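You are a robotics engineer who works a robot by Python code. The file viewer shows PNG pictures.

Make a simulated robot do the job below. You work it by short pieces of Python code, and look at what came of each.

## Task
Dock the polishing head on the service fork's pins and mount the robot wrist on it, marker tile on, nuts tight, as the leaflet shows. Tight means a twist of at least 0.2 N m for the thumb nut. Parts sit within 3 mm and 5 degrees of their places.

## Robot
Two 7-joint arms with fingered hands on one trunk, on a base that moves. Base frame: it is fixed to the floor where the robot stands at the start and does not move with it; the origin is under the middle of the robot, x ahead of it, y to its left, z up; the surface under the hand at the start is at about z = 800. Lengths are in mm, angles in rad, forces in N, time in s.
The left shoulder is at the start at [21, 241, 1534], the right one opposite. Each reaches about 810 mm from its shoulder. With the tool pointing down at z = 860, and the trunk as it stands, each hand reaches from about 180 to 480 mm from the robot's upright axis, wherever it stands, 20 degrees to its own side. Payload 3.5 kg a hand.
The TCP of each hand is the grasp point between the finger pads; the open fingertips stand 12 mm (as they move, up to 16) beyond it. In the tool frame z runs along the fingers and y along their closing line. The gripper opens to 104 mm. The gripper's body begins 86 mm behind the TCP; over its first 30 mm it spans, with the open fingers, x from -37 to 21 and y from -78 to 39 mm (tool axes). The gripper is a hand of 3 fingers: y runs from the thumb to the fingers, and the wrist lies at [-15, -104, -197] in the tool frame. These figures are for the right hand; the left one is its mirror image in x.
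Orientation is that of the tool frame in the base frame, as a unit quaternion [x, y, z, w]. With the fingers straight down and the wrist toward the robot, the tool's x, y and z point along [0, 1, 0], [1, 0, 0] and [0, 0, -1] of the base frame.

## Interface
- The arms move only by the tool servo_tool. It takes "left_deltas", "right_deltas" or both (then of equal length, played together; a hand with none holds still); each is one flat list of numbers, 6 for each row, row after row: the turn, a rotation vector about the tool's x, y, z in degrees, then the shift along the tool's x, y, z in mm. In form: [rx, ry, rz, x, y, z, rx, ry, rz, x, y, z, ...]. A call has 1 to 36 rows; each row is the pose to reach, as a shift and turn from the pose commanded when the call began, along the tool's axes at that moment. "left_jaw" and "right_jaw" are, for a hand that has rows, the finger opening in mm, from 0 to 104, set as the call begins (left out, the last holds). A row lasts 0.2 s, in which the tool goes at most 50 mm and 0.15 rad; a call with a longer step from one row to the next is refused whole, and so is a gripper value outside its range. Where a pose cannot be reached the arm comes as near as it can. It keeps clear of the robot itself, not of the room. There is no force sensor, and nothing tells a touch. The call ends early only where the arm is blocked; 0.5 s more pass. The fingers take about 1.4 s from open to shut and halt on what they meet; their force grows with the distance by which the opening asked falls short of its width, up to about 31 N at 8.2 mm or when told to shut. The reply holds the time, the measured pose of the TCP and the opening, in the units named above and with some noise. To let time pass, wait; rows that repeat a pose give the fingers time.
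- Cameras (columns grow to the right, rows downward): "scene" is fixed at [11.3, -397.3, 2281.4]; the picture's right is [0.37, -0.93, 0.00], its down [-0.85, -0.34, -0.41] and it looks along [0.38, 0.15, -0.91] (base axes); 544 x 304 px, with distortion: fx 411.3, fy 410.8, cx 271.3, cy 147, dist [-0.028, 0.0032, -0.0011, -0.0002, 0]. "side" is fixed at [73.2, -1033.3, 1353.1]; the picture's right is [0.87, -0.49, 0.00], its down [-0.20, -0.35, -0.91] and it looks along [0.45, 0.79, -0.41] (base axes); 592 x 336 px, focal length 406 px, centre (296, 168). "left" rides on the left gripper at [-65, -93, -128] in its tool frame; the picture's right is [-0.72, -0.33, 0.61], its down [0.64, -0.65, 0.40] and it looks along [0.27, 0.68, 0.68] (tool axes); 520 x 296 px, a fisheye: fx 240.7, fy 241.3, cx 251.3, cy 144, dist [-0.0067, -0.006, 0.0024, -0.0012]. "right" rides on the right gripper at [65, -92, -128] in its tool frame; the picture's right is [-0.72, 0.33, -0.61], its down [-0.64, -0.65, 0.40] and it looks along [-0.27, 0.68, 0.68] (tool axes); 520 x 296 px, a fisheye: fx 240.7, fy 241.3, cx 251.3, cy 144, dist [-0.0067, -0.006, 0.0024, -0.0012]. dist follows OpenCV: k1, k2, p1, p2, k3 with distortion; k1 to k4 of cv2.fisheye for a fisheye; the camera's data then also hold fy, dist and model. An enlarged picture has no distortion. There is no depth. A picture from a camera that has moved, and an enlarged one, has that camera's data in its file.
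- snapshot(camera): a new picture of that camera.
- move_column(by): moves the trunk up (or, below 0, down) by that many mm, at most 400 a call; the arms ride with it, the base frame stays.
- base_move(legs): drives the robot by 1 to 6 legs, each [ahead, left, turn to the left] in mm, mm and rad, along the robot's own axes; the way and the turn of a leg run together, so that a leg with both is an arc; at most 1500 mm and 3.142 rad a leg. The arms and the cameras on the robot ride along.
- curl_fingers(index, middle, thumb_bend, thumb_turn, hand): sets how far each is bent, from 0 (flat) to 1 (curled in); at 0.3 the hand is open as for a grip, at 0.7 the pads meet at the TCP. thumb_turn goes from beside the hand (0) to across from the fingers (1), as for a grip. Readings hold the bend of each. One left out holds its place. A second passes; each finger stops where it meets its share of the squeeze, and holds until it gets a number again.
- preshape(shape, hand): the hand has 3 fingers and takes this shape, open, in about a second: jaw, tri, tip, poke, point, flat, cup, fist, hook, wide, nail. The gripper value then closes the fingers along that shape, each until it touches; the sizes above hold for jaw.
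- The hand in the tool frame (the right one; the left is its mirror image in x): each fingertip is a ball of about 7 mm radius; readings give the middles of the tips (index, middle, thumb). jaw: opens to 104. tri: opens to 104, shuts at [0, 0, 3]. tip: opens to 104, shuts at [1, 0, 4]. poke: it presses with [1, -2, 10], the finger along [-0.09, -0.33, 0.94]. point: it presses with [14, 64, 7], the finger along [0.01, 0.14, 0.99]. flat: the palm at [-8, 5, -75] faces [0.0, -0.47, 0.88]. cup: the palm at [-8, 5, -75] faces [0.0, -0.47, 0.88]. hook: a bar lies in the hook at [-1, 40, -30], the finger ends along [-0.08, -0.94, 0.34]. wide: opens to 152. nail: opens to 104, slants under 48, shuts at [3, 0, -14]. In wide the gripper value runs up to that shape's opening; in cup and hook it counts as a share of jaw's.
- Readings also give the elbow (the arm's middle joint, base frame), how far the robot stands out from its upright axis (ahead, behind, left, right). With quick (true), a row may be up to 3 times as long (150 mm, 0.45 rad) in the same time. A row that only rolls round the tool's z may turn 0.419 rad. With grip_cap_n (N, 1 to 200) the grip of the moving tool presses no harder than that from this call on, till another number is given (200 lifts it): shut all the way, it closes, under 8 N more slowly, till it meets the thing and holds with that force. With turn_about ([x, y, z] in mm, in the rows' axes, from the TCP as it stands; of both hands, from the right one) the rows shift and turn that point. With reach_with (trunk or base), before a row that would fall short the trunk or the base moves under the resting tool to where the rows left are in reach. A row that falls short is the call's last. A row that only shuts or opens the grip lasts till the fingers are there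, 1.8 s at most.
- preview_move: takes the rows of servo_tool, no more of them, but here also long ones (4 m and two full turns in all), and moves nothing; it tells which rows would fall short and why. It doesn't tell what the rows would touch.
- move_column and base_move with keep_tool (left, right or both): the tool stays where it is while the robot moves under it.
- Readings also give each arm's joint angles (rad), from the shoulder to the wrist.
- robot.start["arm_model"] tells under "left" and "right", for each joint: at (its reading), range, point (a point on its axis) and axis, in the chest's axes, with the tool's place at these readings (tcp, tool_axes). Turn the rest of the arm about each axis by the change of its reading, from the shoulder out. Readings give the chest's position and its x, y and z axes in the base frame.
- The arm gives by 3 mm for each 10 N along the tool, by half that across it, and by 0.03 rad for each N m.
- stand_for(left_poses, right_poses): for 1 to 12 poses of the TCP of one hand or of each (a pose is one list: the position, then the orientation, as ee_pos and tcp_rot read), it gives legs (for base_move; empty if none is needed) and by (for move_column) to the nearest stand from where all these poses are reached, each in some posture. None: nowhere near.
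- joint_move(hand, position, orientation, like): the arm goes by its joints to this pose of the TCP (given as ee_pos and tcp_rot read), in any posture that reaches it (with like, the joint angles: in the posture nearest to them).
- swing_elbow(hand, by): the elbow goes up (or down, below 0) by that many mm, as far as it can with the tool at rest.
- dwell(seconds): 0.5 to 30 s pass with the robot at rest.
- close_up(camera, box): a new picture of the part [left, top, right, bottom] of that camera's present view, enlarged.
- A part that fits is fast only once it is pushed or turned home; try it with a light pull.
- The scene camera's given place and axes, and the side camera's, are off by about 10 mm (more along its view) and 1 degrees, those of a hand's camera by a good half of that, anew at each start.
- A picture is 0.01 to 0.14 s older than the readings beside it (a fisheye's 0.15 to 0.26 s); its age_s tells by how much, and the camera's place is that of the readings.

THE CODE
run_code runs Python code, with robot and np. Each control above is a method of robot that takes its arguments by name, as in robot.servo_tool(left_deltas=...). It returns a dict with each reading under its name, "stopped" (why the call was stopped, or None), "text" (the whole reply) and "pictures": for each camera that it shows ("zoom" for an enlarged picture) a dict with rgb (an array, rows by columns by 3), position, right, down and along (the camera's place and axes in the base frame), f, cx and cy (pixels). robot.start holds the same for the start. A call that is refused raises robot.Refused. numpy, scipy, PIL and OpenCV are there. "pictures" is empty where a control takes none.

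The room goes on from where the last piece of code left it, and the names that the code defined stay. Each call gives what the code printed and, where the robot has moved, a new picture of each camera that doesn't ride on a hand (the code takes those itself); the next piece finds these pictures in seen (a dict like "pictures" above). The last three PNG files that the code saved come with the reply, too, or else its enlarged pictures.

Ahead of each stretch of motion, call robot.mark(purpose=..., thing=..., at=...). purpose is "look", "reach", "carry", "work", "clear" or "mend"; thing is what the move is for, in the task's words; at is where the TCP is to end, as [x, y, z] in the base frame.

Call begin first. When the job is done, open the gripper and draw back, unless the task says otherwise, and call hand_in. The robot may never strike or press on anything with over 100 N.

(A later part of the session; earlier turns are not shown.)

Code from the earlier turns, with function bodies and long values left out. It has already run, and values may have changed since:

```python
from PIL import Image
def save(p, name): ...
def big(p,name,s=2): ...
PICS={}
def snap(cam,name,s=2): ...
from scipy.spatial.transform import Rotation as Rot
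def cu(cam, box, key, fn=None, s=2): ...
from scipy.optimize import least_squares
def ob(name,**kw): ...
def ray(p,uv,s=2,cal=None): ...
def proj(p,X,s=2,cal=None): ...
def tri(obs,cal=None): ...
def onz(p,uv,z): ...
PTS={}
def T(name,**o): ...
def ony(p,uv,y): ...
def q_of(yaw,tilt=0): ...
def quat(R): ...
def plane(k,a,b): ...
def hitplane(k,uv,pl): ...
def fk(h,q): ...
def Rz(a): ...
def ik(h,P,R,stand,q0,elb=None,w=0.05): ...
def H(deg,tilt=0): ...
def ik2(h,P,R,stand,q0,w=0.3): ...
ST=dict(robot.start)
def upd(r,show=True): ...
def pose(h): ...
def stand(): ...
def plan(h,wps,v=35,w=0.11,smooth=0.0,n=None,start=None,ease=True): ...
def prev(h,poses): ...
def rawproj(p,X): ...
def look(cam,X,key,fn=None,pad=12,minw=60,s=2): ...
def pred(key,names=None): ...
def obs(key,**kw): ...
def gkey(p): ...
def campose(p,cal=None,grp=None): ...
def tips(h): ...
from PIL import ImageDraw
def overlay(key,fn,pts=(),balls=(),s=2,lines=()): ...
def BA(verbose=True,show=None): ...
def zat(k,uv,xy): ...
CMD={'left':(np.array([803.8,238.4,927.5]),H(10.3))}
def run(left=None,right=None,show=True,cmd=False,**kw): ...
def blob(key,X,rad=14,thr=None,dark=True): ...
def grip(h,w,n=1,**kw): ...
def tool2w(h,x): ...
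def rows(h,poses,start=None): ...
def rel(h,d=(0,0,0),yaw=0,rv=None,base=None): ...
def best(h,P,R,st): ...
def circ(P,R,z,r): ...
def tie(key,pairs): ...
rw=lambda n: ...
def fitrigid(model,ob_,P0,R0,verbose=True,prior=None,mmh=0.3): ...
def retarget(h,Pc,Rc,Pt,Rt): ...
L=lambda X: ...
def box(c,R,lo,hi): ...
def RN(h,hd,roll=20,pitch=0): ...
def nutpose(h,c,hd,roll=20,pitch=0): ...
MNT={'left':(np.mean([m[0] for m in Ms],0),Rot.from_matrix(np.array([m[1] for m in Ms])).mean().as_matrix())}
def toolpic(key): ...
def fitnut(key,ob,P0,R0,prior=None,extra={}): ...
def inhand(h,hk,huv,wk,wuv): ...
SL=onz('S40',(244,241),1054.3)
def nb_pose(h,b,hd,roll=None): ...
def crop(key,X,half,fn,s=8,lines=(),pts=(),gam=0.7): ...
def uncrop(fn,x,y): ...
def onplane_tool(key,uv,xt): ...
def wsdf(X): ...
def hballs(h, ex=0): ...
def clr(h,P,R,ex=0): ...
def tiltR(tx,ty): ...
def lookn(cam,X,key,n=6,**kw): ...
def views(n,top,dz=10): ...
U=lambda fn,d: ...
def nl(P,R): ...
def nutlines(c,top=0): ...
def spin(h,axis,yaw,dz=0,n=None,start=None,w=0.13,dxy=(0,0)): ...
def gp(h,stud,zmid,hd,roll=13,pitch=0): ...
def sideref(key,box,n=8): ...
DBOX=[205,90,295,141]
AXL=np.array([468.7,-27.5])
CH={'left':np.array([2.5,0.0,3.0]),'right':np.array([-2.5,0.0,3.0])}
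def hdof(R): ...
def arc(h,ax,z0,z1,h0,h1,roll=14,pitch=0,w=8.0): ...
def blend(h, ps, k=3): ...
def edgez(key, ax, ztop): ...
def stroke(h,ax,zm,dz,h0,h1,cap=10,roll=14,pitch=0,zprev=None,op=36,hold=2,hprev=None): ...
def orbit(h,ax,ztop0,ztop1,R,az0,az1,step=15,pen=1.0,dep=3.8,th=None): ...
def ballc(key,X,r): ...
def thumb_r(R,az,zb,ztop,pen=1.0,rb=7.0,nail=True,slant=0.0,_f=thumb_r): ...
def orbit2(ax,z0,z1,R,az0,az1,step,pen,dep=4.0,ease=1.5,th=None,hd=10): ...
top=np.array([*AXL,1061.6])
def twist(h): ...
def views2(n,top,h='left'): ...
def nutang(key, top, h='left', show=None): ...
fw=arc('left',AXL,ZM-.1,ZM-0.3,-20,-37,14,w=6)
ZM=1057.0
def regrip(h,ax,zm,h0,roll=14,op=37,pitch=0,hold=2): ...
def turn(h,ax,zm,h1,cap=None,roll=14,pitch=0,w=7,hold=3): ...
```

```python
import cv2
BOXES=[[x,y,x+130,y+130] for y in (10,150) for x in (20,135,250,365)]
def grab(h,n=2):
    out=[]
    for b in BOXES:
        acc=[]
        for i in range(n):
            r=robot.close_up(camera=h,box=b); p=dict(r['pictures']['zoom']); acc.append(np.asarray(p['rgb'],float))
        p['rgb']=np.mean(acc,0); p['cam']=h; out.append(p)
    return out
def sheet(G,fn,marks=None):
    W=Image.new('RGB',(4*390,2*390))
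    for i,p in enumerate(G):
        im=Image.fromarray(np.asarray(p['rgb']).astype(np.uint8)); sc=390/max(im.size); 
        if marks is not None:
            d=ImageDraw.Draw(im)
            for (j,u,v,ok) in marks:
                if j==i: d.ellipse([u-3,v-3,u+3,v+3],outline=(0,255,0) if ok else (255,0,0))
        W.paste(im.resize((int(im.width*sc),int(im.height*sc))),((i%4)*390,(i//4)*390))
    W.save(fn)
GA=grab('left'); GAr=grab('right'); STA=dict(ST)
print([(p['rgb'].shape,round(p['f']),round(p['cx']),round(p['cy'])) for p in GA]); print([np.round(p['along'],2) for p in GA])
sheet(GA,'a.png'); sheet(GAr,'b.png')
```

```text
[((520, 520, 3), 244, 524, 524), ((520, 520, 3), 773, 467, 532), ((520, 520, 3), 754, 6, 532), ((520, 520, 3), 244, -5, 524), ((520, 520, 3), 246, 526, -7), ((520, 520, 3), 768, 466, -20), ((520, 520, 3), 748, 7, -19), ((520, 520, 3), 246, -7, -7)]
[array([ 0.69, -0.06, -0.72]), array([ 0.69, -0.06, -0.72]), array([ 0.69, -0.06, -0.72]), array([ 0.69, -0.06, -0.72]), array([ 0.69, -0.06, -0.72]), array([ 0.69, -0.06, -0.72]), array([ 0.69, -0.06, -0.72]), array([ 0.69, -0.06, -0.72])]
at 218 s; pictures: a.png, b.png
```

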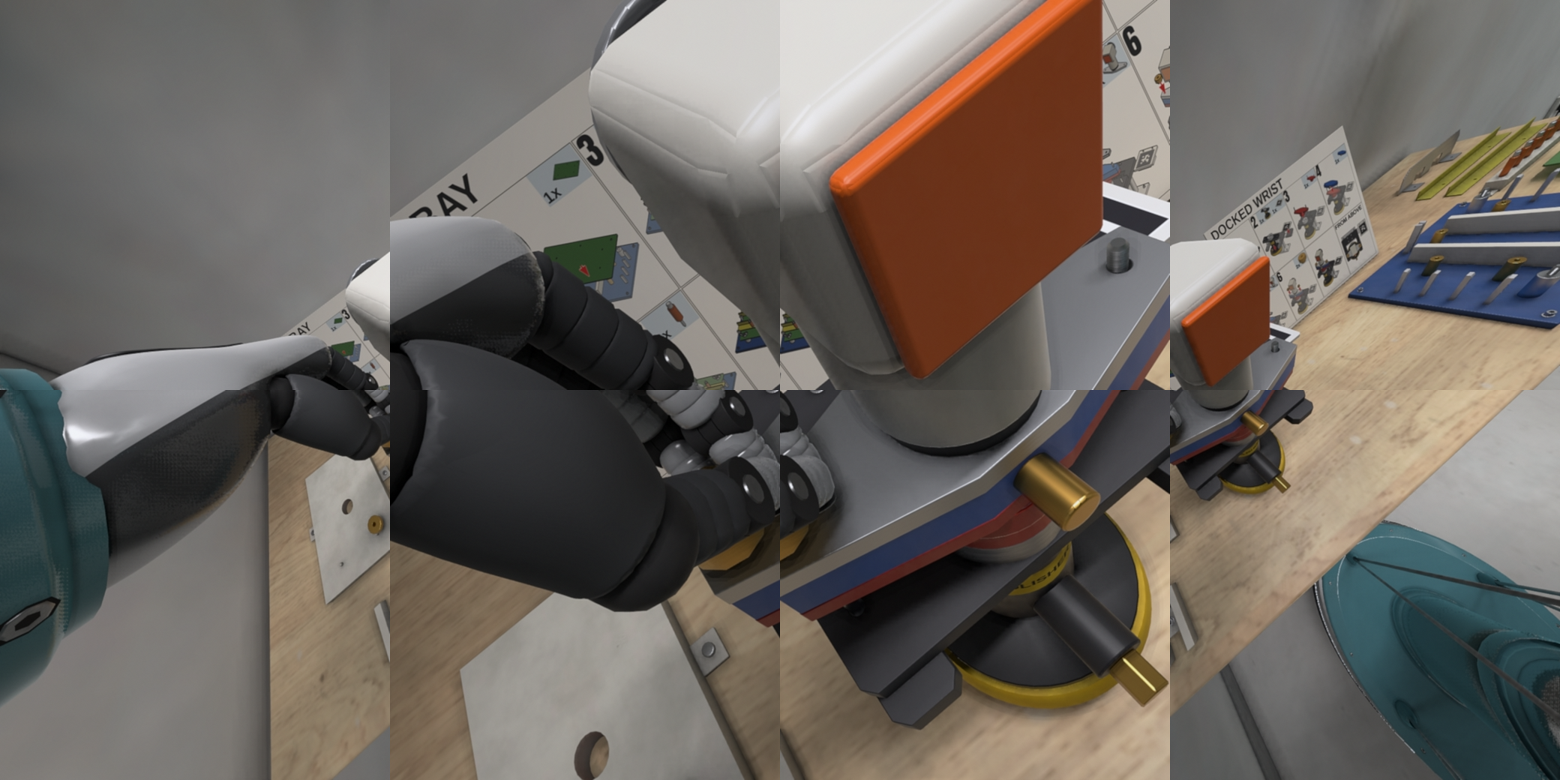

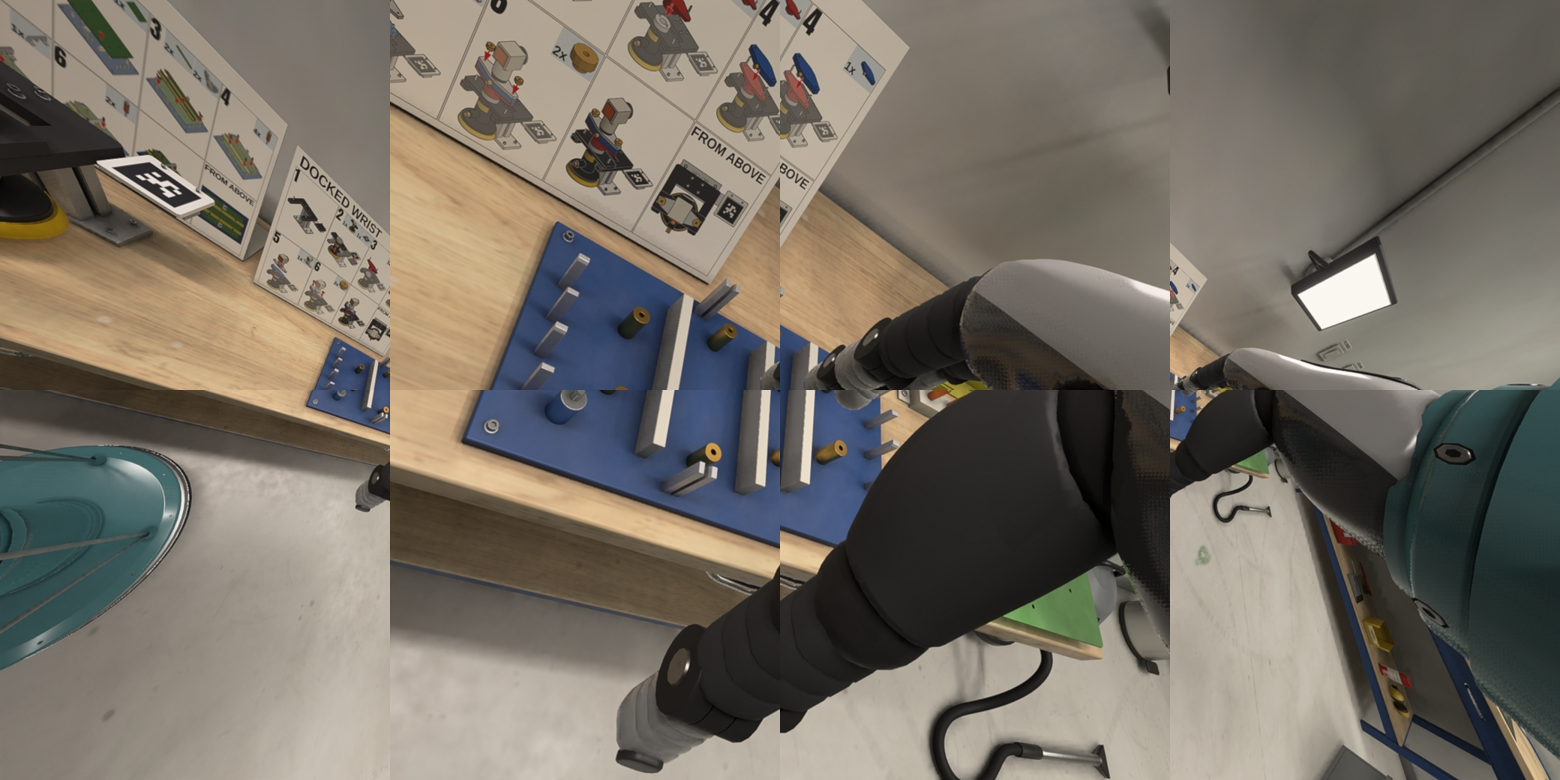

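```python
robot.mark(purpose='mend',thing='thumb nut',at=[float(x) for x in CMD['left'][0]])
r=robot.servo_tool(left_deltas=[0.]*12,left_jaw=37); upd(r); twist('left')
GB=grab('left'); GBr=grab('right'); STB=dict(ST)
look('left',[top-[0,0,5]],'L69',pad=50,minw=120); nutang('L69',top,show='c.png')
sideref('Dr11',DBOX); print(edgez('Dr11',AXL,1061.2))
crop('Dr11',SL+[-8,0,0],45,'a.png',s=10,gam=.6,lines=[circ(np.array([*AXL,1044.0]),np.eye(3),0,8)])
print({k:np.round(v).tolist() for k,v in PTS.items()})
```

```text
t 219.0 stopped None
left [ 469.   -28.6 1061. ] hd -12.21 z [ -5.4 -23.7 -97. ] w 38.7 q [-0.22  1.03 -0.26  2.15  0.49 -0.89  0.99] elb [ 207.  272. 1292.]
right [ 203.4 -605.4 1114.6] hd -19.95 z [   0.    0. -100.] w 103.9 q [ 0.02  1.55 -0.66  2.44  0.34 -0.92  1.34] elb [-118. -714. 1428.]
pos err [ 0.5 -0.4  0.7] rot err deg [-0.04  0.14 -0.21] -> about z -0.12 N m [[-5.8, 26.3, 3.8], [11.1, 24.5, 3.3], [0.6, -27.2, 3.6]] [0.56, 0.56, 0.54, 1.0]
L69 corner angle 2.7 centre [1.3 2.6] R 13.5 inliers 102 101
[1045.25, 1061.85]
{'hhL': [793.0, 309.0, 928.0], 'hhR': [818.0, 167.0, 928.0], 'hring': [805.0, 238.0, 945.0], 'hpL': [801.0, 259.0, 952.0], 'hpR': [809.0, 217.0, 952.0], 'bL': [648.0, 229.0, 837.0], 'bR': [644.0, 93.0, 837.0], 'rLt': [557.0, 231.0, 892.0], 'rRt': [554.0, 95.0, 892.0], 'rLb': [558.0, 232.0, 854.0], 'rRb': [554.0, 95.0, 854.0], 'n1': [489.0, 172.0, 835.0], 'n2': [490.0, 117.0, 835.0], 'tNL': [453.0, 251.0, 817.0], 'tNR': [449.0, 81.0, 817.0], 'tFR': [678.0, 75.0, 817.0], 'tFL': [684.0, 245.0, 817.0], 'mFL': [405.0, 180.0, 826.0], 'mFR': [403.0, 115.0, 826.0], 'mNR': [338.0, 116.0, 826.0], 'mNL': [340.0, 182.0, 826.0], 'mhL': [415.0, 169.0, 825.0], 'mhR': [414.0, 125.0, 825.0], 'fpLt': [470.0, -24.0, 981.0], 'fpLb': [470.0, -24.0, 951.0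], 'fpRt': [465.0, -167.0, 981.0], 'fpRb': [466.0, -167.0, 951.0], 'fiL': [541.0, -43.0, 950.0], 'fiR': [538.0, -153.0, 950.0], 's1': [582.0, -79.0, 956.0], 's2': [581.0, -119.0, 956.0], 's3': [554.0, -78.0, 956.0], 's4': [553.0, -118.0, 956.0], 'tpL': [602.0, -222.0, 956.0], 'tpR': [601.0, -267.0, 956.0], 'shNL': [531.0, -213.0, 945.0], 'shNR': [530.0, -272.0, 946.0], 'shFR': [607.0, -274.0, 946.0], 'wN': [348.0, -415.0, 810.0], 'wF': [482.0, -438.0, 810.0], 'skinTL': [855.0, 106.0, 1067.0], 'skinTR': [833.0, -312.0, 1066.0], 'knot': [392.0, 293.0, 800.0], 'knot2': [498.0, -407.0, 800.0], 'k_lt': [638.0, 197.0, 1023.0], 'k_li': [743.0, 209.0, 1023.0], 'k_lm': [740.0, 226.0, 1023.0], 'k_rt': [170.0, -536.0, 968.0], 'k_rm': [273.0, -595.0, 966.0], 'h2L': [255.0, -703.0, 1213.0], 'h2R': [848.0, 138.0, 928.0], 'h2ring': [842.0, 210.0, 945.0], 'pLa': [429.0, -13.0, 950.0], 'pLb': [434.0, -8.0, 950.0], 'pLc': [428.0, -33.0, 950.0], 'pLd': [433.0, -39.0, 950.0], 'h3L': [373.0, -20.0, 1000.0], 'h3ring': [371.0, -93.0, 1018.0], 'h3R': [368.0, -164.0, 1002.0], 'h3pR': [369.0, -114.0, 1025.0], 'h4L': [470.0, -23.0, 997.0], 'h4R': [465.0, -167.0, 999.0], 'h4ring': [468.0, -96.0, 1015.0], 'ring': [468.0, -96.0, 979.0], 'rpL': [468.0, -75.0, 987.0], 'rpR': [467.0, -117.0, 987.0]}
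at 219 s; pictures: scene, side, c.png, a.png
```

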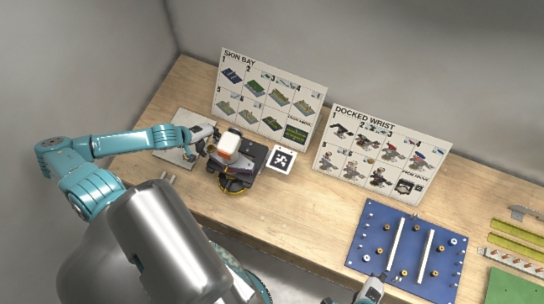

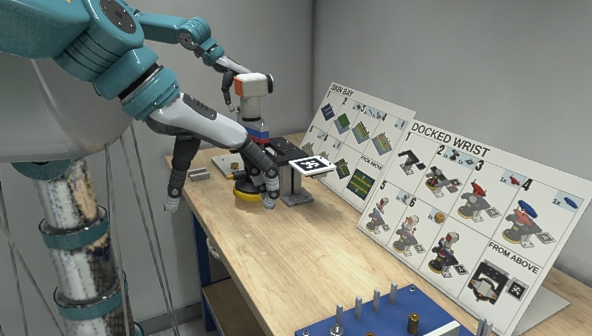

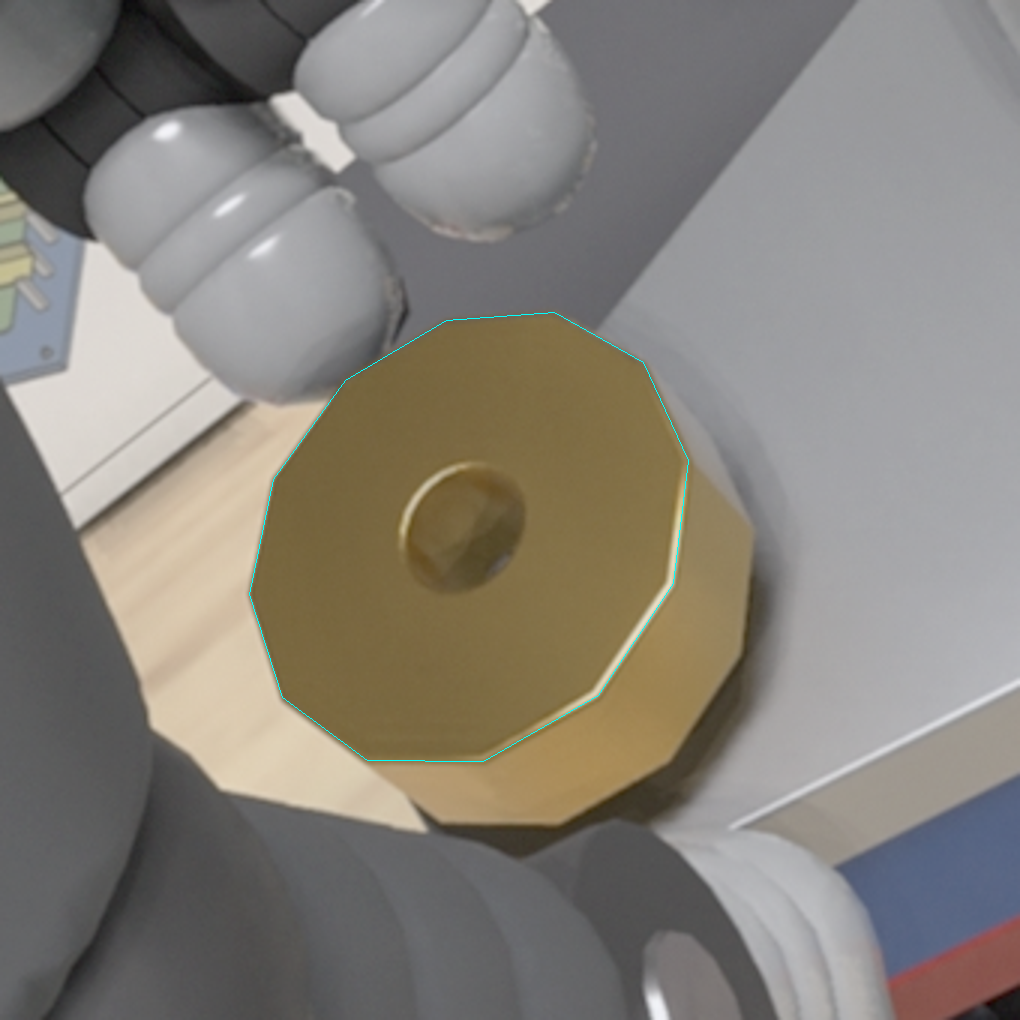

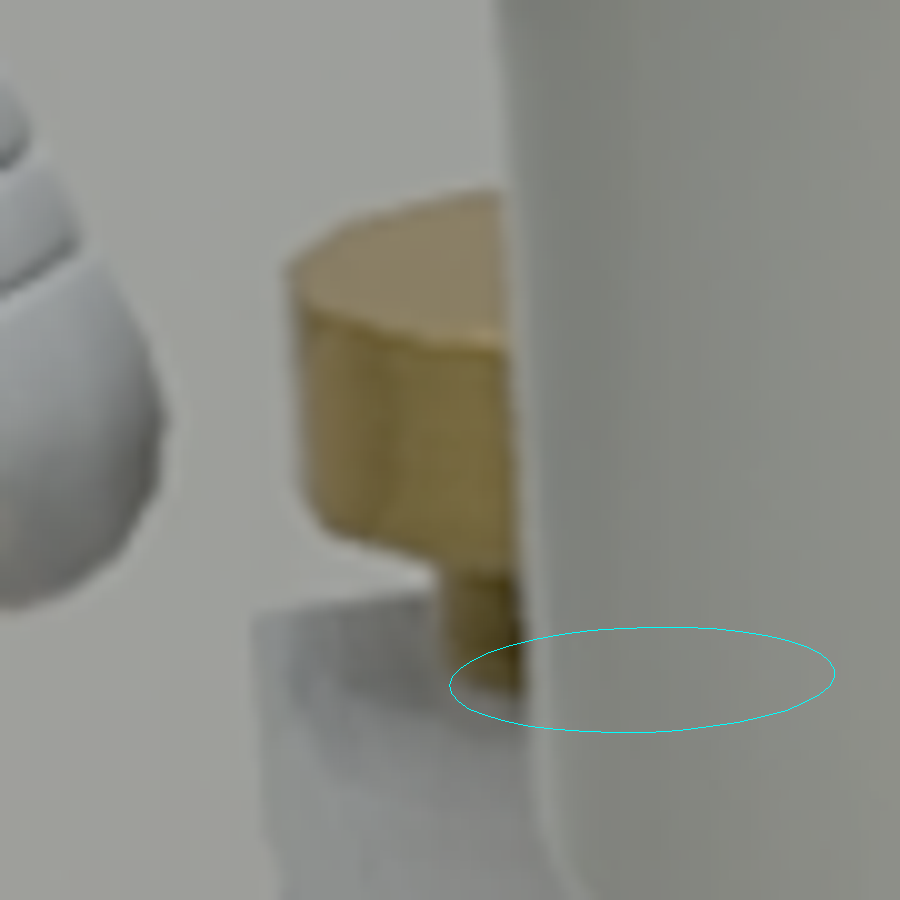

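```python
def campic(p):
    R=np.array([p['right'],p['down'],p['along']]).T; u,_,vt=np.linalg.svd(R); return np.array(p['position'],float),u@vt
def depth_of(o,d):
    # bench or leaflet planes; None where unknown or hidden by the fork and stack
    best=None
    if d[2]<0:
        t=(803-o[2])/d[2]; X=o+t*d
        if 310<X[0]<760+0.05*(X[1]-106) and -1100<X[1]<390: best=t
    n=np.array([1,-0.053,-0.40]); c=n@np.array([855,106,1067.]) 
    if d@n>0:
        t=(c-n@o)/(d@n); X=o+t*d
        if 810<X[2]<1060 and -300<X[1]<100: best=t
    if best is None: return None
    Xs=o+np.outer(np.linspace(0,best,200),d)
    if ((Xs[:,0]>375)&(Xs[:,0]<625)&(Xs[:,1]>-290)&(Xs[:,1]<8)&(Xs[:,2]<np.where(Xs[:,1]>-190,1170,970))).any() and not (o[0]>375 and o[1]>-190 and o[1]<8 and False): 
        ins=(Xs[:,0]>400)&(Xs[:,0]<625)&(Xs[:,1]>-290)&(Xs[:,1]<0)&(Xs[:,2]<1055)
        if ins.any() or wsdf(Xs).min()<6: return None
    return best
def handmask(h,dt,ot):
    C1,r1=hballs(h,0); C2,r2=hballs(h,12); C3,r3=hballs(h,40); k=slice(0,22)
    C=np.vstack([C1[k],C2[k],[[0,-20,-112],[0,-55,-155],[0,20,-85]]]); r=np.concatenate([r1[k]+7,r2[k]+7,[34,42,28]])
    v=C-ot; t=v@dt; dist=np.linalg.norm(v-np.outer(t,dt),axis=1); return ((dist<r)&(t>0)).any()
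def give(A,B,h,S,fn=None):
    # motion of the tool from B (free) to A (loaded), base axes, about the TCP
    P=np.array(S[h+'_ee_pos']); Rt=Rot.from_quat(S[h+'_tcp_rot']).as_matrix(); D=[]; marks=[]
    for j,(a,b) in enumerate(zip(A,B)):
        ga,gb=[cv2.cvtColor(np.asarray(x['rgb']).astype(np.uint8),cv2.COLOR_RGB2GRAY) for x in(a,b)]
        o,Rc=campic(b); pts=cv2.goodFeaturesToTrack(gb,400,0.002,12,blockSize=7)
        if pts is None: continue
        q,s_,_=cv2.calcOpticalFlowPyrLK(gb,ga,pts,None,winSize=(21,21),maxLevel=3); q2,_,_=cv2.calcOpticalFlowPyrLK(ga,gb,q,None,winSize=(21,21),maxLevel=3)
        for p0,p1,p2,ok in zip(pts[:,0],q[:,0],q2[:,0],s_[:,0]):
            if not ok or np.linalg.norm(p2-p0)>0.15 or p0.min()<15 or p0.max()>505: continue
            d=Rc@np.array([(p0[0]-b['cx'])/b['f'],(p0[1]-b['cy'])/b['f'],1]); d/=np.linalg.norm(d)
            if handmask(h,Rt.T@d,Rt.T@(o-P)): continue
            t=depth_of(o,d)
            if t is None: continue
            e=Rc@np.array([(p1[0]-a['cx'])/a['f'],(p1[1]-a['cy'])/a['f'],1]); e/=np.linalg.norm(e)
            D.append((o+t*d,o,e,j,p0))
    X=np.array([x[0] for x in D]); O=np.array([x[1] for x in D]); E=np.array([x[2] for x in D])
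    def f(x):
        Q=Rot.from_rotvec(x[:3]).as_matrix(); v=(X-(P+x[3:]+(O-P)@Q.T))@Q; v/=np.linalg.norm(v,axis=1)[:,None]; return (v-E).ravel()*1000
    s=least_squares(f,np.zeros(6),loss='soft_l1',f_scale=0.3,x_scale=[.002]*3+[1]*3); s=least_squares(f,s.x,loss='cauchy',f_scale=0.2,x_scale=[.002]*3+[1]*3)
    res=np.linalg.norm(s.fun.reshape(-1,3),axis=1); sd=np.sqrt(np.diag(np.linalg.inv(s.jac.T@s.jac)))*0.2
    print(h,'rot deg',np.degrees(s.x[:3]).round(3),'shift',s.x[3:].round(2),'n',len(D),'inl',(res<.5).sum(),'sd',np.degrees(sd[:3]).round(3),sd[3:].round(2))
    if fn: sheet(B,fn,[(x[3],*x[4],r_<.5) for x,r_ in zip(D,res)])
    return s.x,P
xl,Pl=give(GA,GB,'left',STB,'a.png'); xr,Pr=give(GAr,GBr,'right',STB,'b.png')
for S in (STA,STB): print(S['left_joint angles'],S['right_joint angles'],S['chest position'],S['chest axes'],S['robot x, y, heading'])
```

```text
left rot deg [-0.53 -0.2  -0.52] shift [-1.08 -6.53 -0.18] n 170 inl 80 sd [0.   0.01 0.  ] [0.06 0.04 0.05]
right rot deg [ 0.07  0.03 -0.03] shift [ 0.17 -1.48 -0.27] n 271 inl 211 sd [0.01 0.01 0.01] [0.04 0.07 0.11]
[-0.213, 1.025, -0.264, 2.157, 0.489, -0.881, 0.986] [0.019, 1.546, -0.663, 2.442, 0.342, -0.92, 1.339] [29.8, -192.6, 1456.1] [[0.9392, -0.3431, -0.0128], [0.3431, 0.9393, 0.001], [0.0117, -0.0053, 0.9999]] [25.2, -188.1, -0.352]
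[-0.218, 1.031, -0.257, 2.155, 0.49, -0.885, 0.99] [0.019, 1.546, -0.663, 2.442, 0.342, -0.92, 1.339] [28.7, -190.7, 1454.6] [[0.9393, -0.3429, -0.0121], [0.343, 0.9393, -0.0002], [0.0114, -0.004, 0.9999]] [25.1, -188.1, -0.352]
at 219 s; pictures: a.png, b.png
```

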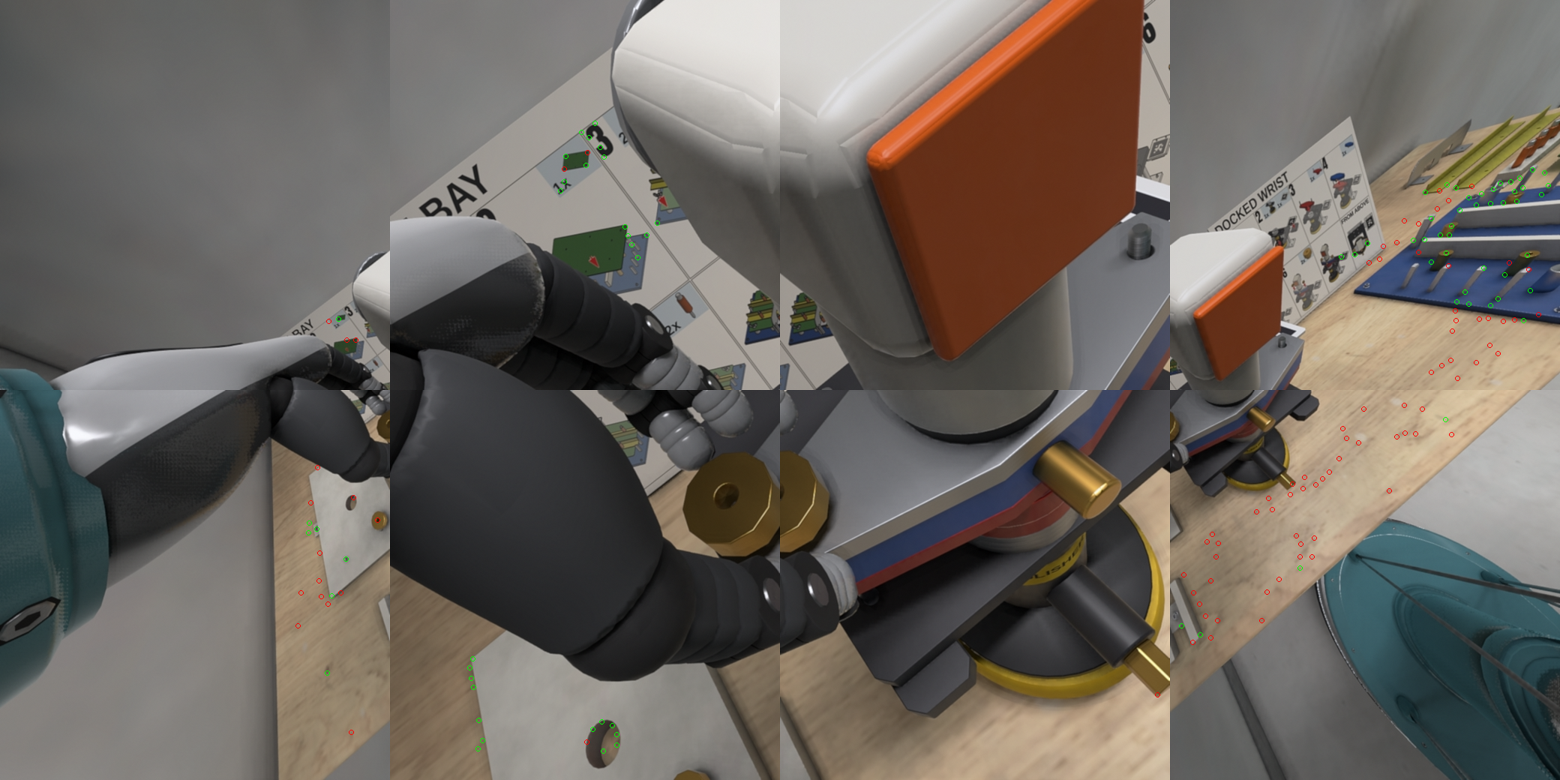

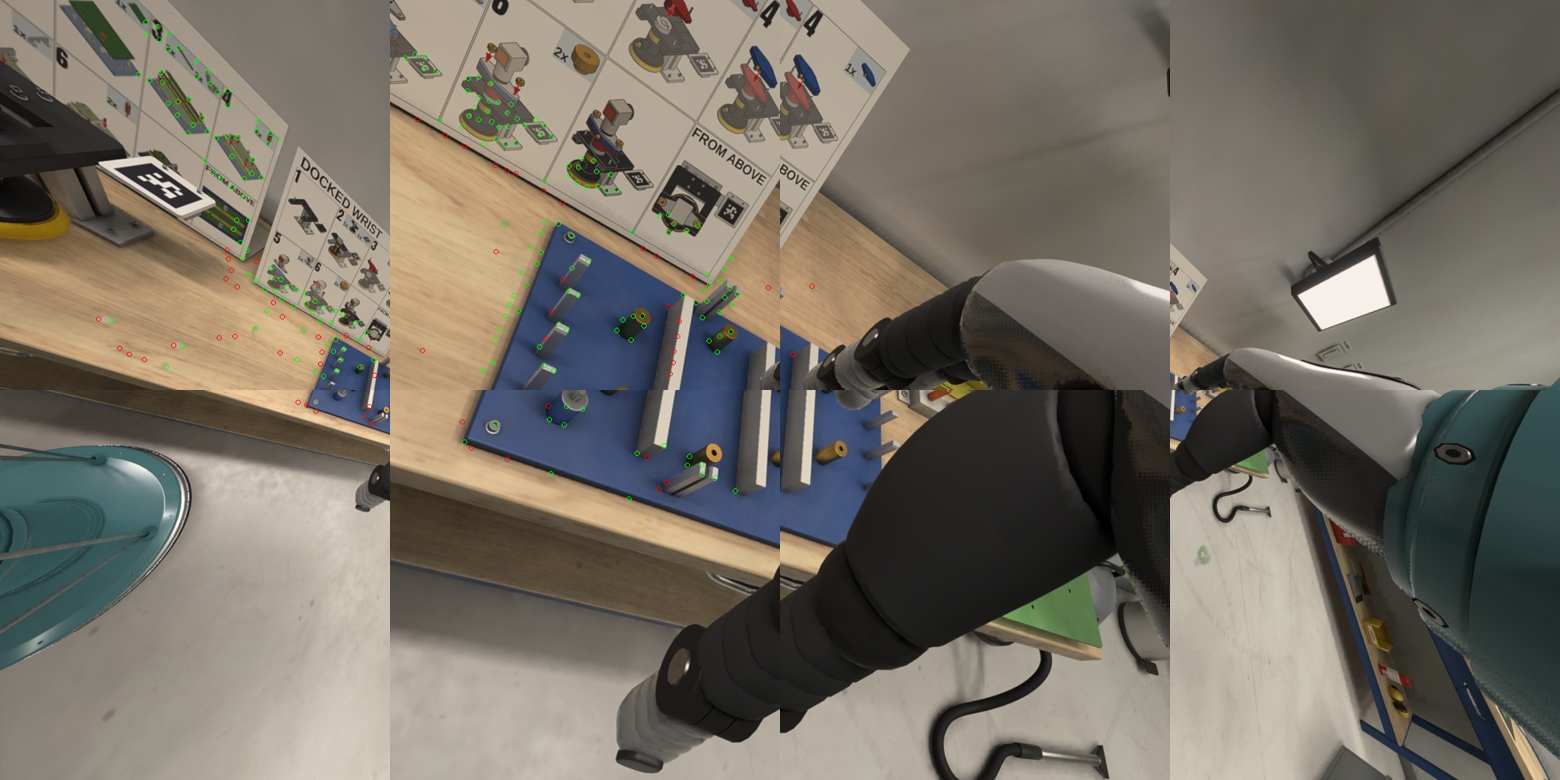

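```python
def fkw(h,S,q=None):
    q=np.array(S[h+'_joint angles']) if q is None else q; p,r,pts,ax=fk(h,q); C=np.array(S['chest position']); A=np.array(S['chest axes']).T
    return C+A@p, A@r, pts@A.T+C, np.array(ax)@A.T
pa,ra,_,_=fkw('left',STB,np.array(STA['left_joint angles'])); pb,rb,pts_,ax_=fkw('left',STB)
print('joints: shift',(pa-pb).round(2),'rot',np.degrees(Rot.from_matrix(ra@rb.T).as_rotvec()).round(3))
rt=xr[:3]; tr=xr[3:]+np.cross(rt,Pl-Pr); print('trunk: shift',tr.round(2),'rot',np.degrees(rt).round(3))
print('rest: shift',(xl[3:]-tr-(pa-pb)).round(2),'rot',np.degrees(xl[:3]-rt-Rot.from_matrix(ra@rb.T).as_rotvec()).round(3))
F=np.array([-0.15,-1,0])*25
tau=np.array([ax_[i]@np.cross((pb-pts_[i])/1000,F) for i in range(7)]); dq=np.array(STA['left_joint angles'])-STB['left_joint angles']
print('tau',tau.round(2),'dq',dq.round(4),'K',(tau/dq).round())
```

```text
joints: shift [-1.31 -4.21  0.17] rot [-0.43 -0.09 -0.47]
trunk: shift [ 0.45 -1.56  0.25] rot [ 0.07  0.03 -0.03]
rest: shift [-0.21 -0.76 -0.61] rot [-0.17 -0.15 -0.02]
tau [ 1.99 -7.51 -3.8   8.81  2.99  4.25  0.83] dq [ 0.01 -0.01 -0.01  0.   -0.    0.   -0.  ] K [  397.  1251.   542.  4407. -2992.  1062.  -207.]
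at 219 s; pictures: none, as the robot has not moved
```

```python
def nut_in_tool(key,top,h='left'):
    # refit the outline with the camera placed by the commanded pose: returns the true-minus-commanded offset of the hand
    p=PICS[key]; P,R=CMD[h]; Rm=pose(h)[1]; o,Rc=MNT[h]; o=P+Rm@o; Rc=Rm@Rc
    PICS[key+'c']=dict(rgb=p['rgb'],f=p['f'],cx=p['cx'],cy=p['cy'],position=o,right=Rc[:,0],down=Rc[:,1],along=Rc[:,2],cam=h[0]+'t')
    return nutang(key+'c',top,h)
nut_in_tool('L69',top)
lookn('scene',[top-[0,0,5]],'S69',n=4,pad=10,minw=90); nutang('S69',top)
tp=[CMD['left'][0]+CMD['left'][1]@np.array(t) for t in ([-5.8,25.8,3.8],[11.1,25.8,3.8],[0,-26.5,3])]
overlay('S69','b.png',balls=[(t,7.6) for t in tp],lines=nutlines(top))
overlay('Dr11','a.png',balls=[(t,7.6) for t in tp],lines=nutlines(top))
```

```text
L69c corner angle 2.7 centre [-0.5  1.9] R 13.4 inliers 102 101
S69 corner angle 2.0 centre [-0.2  0.6] R 13.2 inliers 82 101
at 219 s; pictures: b.png, a.png
```

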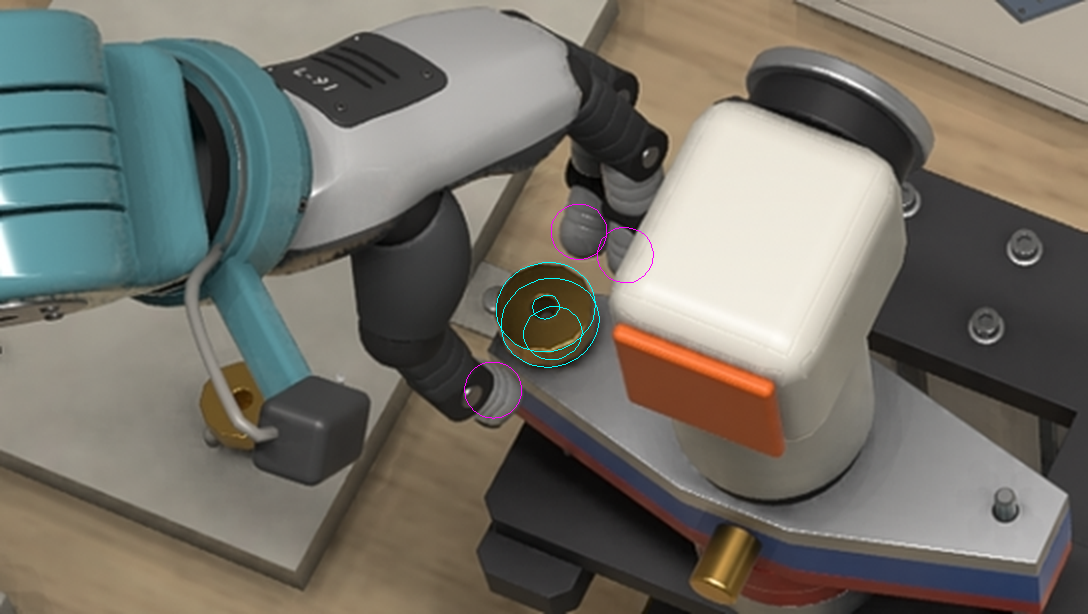

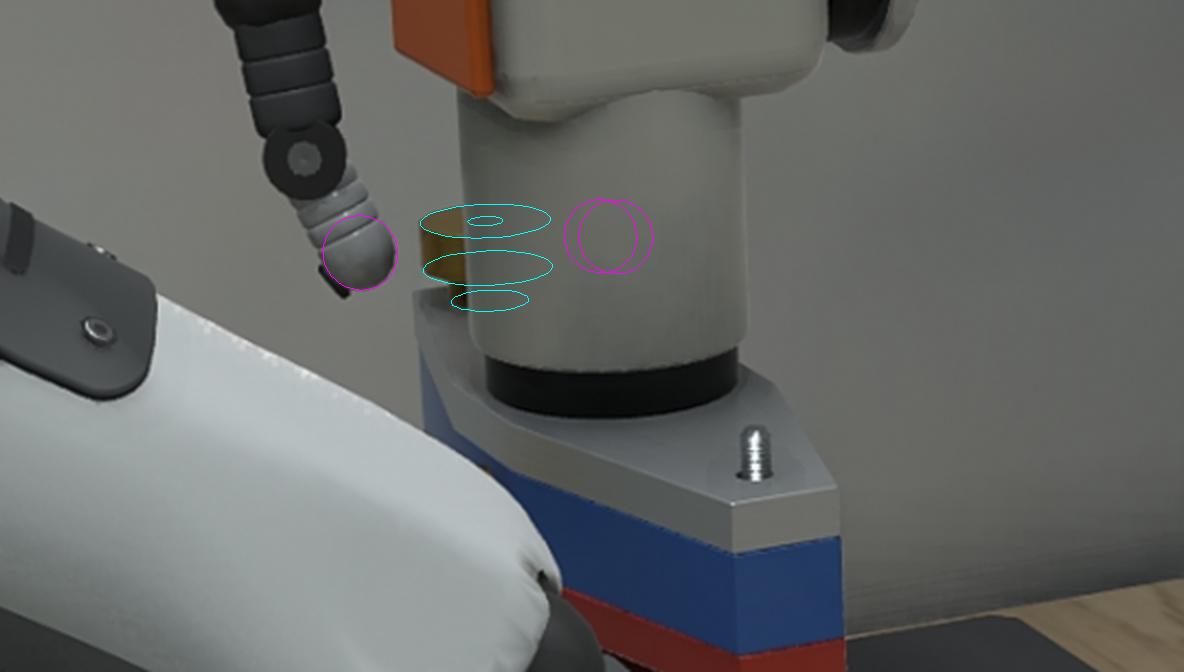

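```python
AXL=np.array([468.5,-26.9]); top=np.array([*AXL,1061.6])
CMD['left']=(CMD['left'][0]+[0.3,-1.3,0],CMD['left'][1]); CH['left']=np.array([-0.5,0,3.0])
def wrench(h,SA,SB,ax,verbose=True):
    pa,ra,_,_=fkw(h,SB,np.array(SA[h+'_joint angles'])); pb,rb,_,_=fkw(h,SB)
    d=rb.T@(pa-pb); F=rb@(d/np.array([.15,.15,.3])); M=Rot.from_matrix(ra@rb.T).as_rotvec()/0.03
    r=(np.array(SA[h+'_ee_pos'])[:2]-ax)/1000; Mz=M[2]+r[0]*F[1]-r[1]*F[0]
    print('force on hand',F.round(1),'moment',M.round(2),'clockwise twist on nut %.2f N m'%Mz); return Mz
def rawtw(h):
    # joint-based orientation against the commanded one (includes a small standing error)
    _,r,_,_=fkw(h,ST); return np.degrees(Rot.from_matrix(r@CMD[h][1].T).as_rotvec()).round(2)
print('free',rawtw('left'))
g=gp('left',AXL,ZM,-12,14)
fw=arc('left',AXL,ZM,ZM,-12,-28,14,w=5)
robot.mark(purpose='work',thing='thumb nut',at=[float(x) for x in fw[-1][0]])
run(left=[g]*4+fw,cmd=True,left_jaw=0,grip_cap_n=22); twist('left'); print('loaded',rawtw('left'))
look('left',[top-[0,0,5]],'L70',pad=50,minw=120); nutang('L70',top,show='c.png'); nut_in_tool('L70',top)
```

```text
free [-0.15  0.11 -0.09]
t 221.1 stopped None
left [ 469.6  -24.8 1059.2] hd -27.88 z [-11.6 -21.8 -96.9] w 16.3 q [-0.12  1.19 -0.38  2.05  0.82 -0.65  0.65] elb [ 237.  282. 1328.]
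right [ 203.6 -605.2 1114.6] hd -19.95 z [   0.1   -0.2 -100. ] w 103.9 q [ 0.02  1.55 -0.66  2.44  0.34 -0.92  1.34] elb [-118. -714. 1428.]
pos err [ 0.5  1.  -0.6] rot err deg [-0.26  0.19  0.12] -> about z 0.07 N m [[-6.6, 16.3, 4.8], [11.5, 11.7, 3.5], [-3.5, -17.6, 2.9]] [0.63, 0.67, 0.62, 1.0]
loaded [-0.24  0.28  0.22]
L70 corner angle 1.4 centre [3.3 1.1] R 13.6 inliers 85 101
L70c corner angle 1.3 centre [-0.6 -0.5] R 13.4 inliers 87 101
at 221 s; pictures: scene, side, c.png
```

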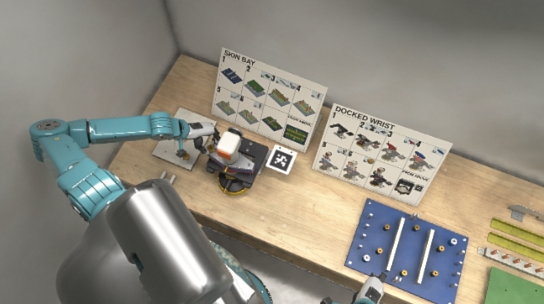

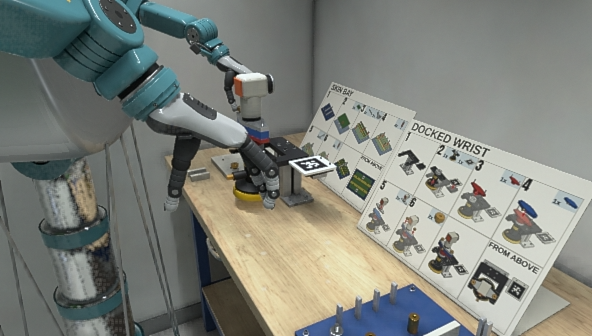

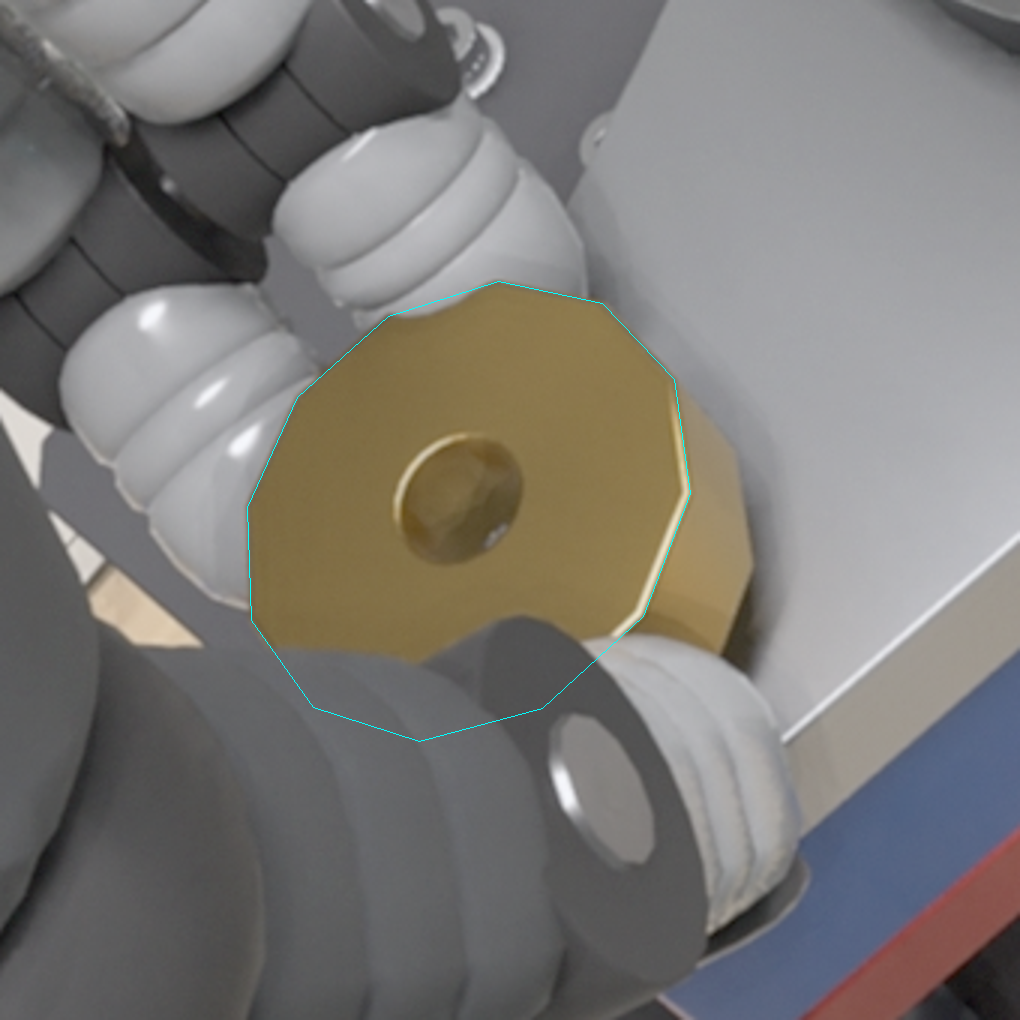

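```python
turn('left',AXL,ZM,-38,w=5); print('loaded',rawtw('left'),clr('left',*CMD['left'],7))
look('left',[top-[0,0,5]],'L71',pad=50,minw=120); nutang('L71',top,show='c.png'); nut_in_tool('L71',top)
```

```text
t 222.1 stopped None hd -37.6
pos err [ 0.6  0.9 -0.5] rot err deg [-0.36  0.17  0.42] -> about z 0.24 N m [[-6.8, 16.6, 4.0], [11.5, 11.7, 3.5], [-3.5, -17.6, 2.9]] [0.63, 0.67, 0.61, 1.0]
loaded [-0.26  0.07  0.42] (np.float64(9.6), np.int64(9))
L71 corner angle 23.7 centre [2.1 0.9] R 13.6 inliers 86 101
L71c corner angle 24.2 centre [-0.6 -0.4] R 13.4 inliers 85 101
at 222 s; pictures: scene, side, c.png
```

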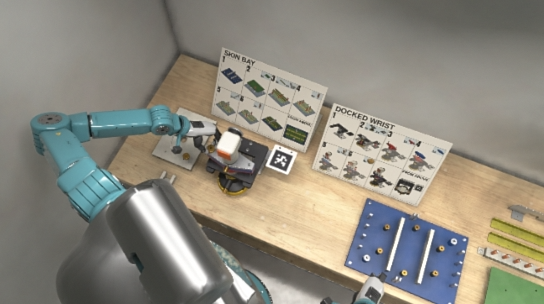

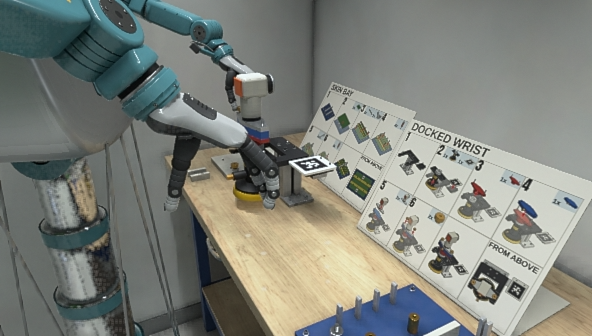

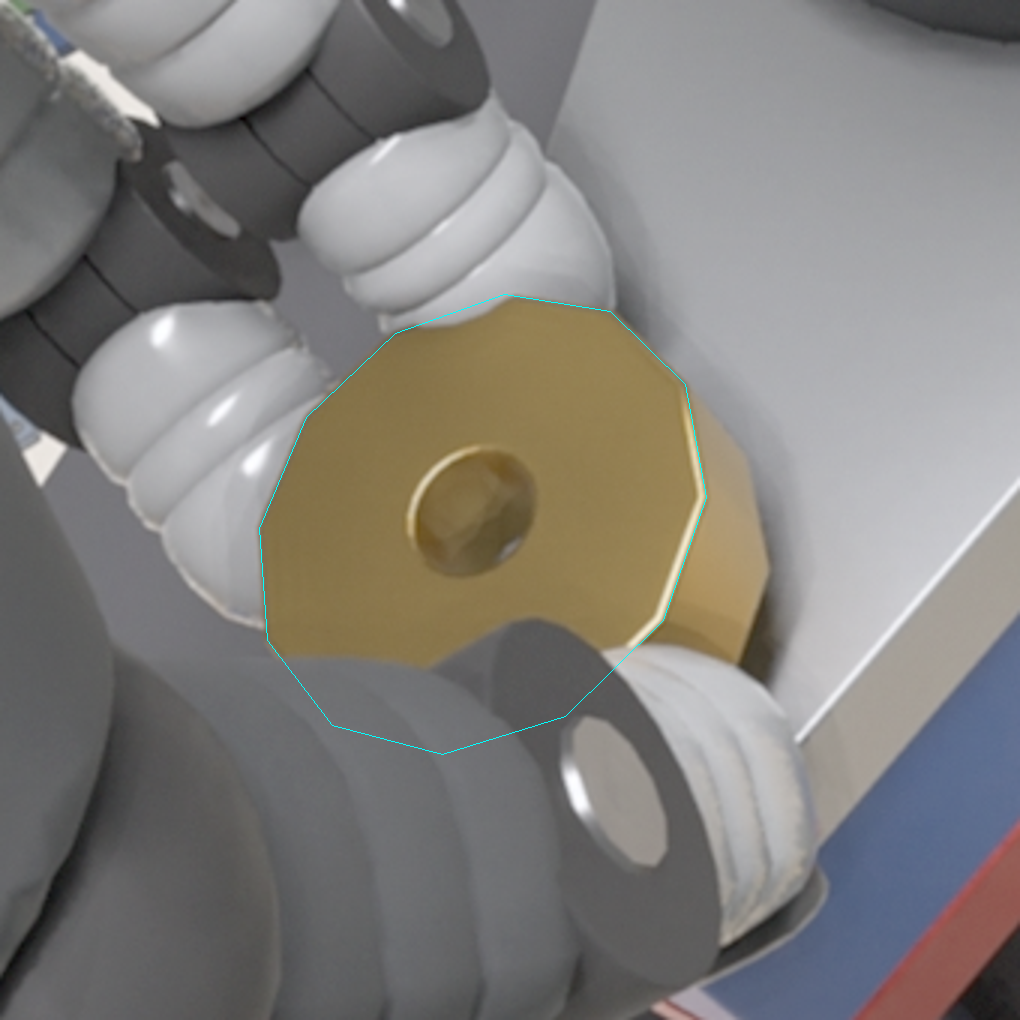

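```python
GA=grab('left'); GAr=grab('right'); STA=dict(ST)
robot.mark(purpose='work',thing='thumb nut',at=[float(x) for x in CMD['left'][0]])
r=robot.servo_tool(left_deltas=[0.]*12,left_jaw=37); upd(r); print('free',rawtw('left'))
GB=grab('left'); GBr=grab('right'); STB=dict(ST)
wrench('left',STA,STB,AXL)
xl,Pl=give(GA,GB,'left',STB); xr,Pr=give(GAr,GBr,'right',STB)
print('camera: twist about TCP %.2f N m'%((xl[2]-xr[2])/0.03))
look('left',[top-[0,0,5]],'L72',pad=50,minw=120); nutang('L72',top,show='c.png'); nut_in_tool('L72',top)
sideref('Dr12',DBOX); print(edgez('Dr12',AXL,1061.2)); big(PICS['Dr12'],'a.png',2)
```

```text
t 223.4 stopped None
left [ 471.1  -24.2 1060. ] hd -38.24 z [-15.  -19.6 -96.9] w 36.3 q [ 0.    1.24 -0.5   1.98  1.11 -0.59  0.3 ] elb [ 251.  286. 1340.]
right [ 203.4 -605.6 1114.5] hd -19.95 z [  -0.2   -0.1 -100. ] w 103.9 q [ 0.02  1.55 -0.66  2.44  0.34 -0.92  1.34] elb [-118. -714. 1428.]
free [-0.19  0.04 -0.2 ]
force on hand [ 4.1  2.7 -3.2] moment [-0.03  0.01  0.36] clockwise twist on nut 0.36 N m
left rot deg [-0.01  0.08  1.6 ] shift [ 0.63  0.29 -0.87] n 182 inl 61 sd [0.01 0.01 0.01] [0.07 0.05 0.05]
right rot deg [-0.02  0.    0.01] shift [ 0.19  0.1  -0.13] n 272 inl 212 sd [0.01 0.01 0.01] [0.04 0.07 0.11]
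camera: twist about TCP 0.92 N m
L72 corner angle 24.3 centre [2.3 1.2] R 13.7 inliers 101 101
L72c corner angle 24.4 centre [-0.7  0.1] R 13.5 inliers 100 101
[1045.2, 1061.59]
at 223 s; pictures: scene, side, c.png, a.png
```

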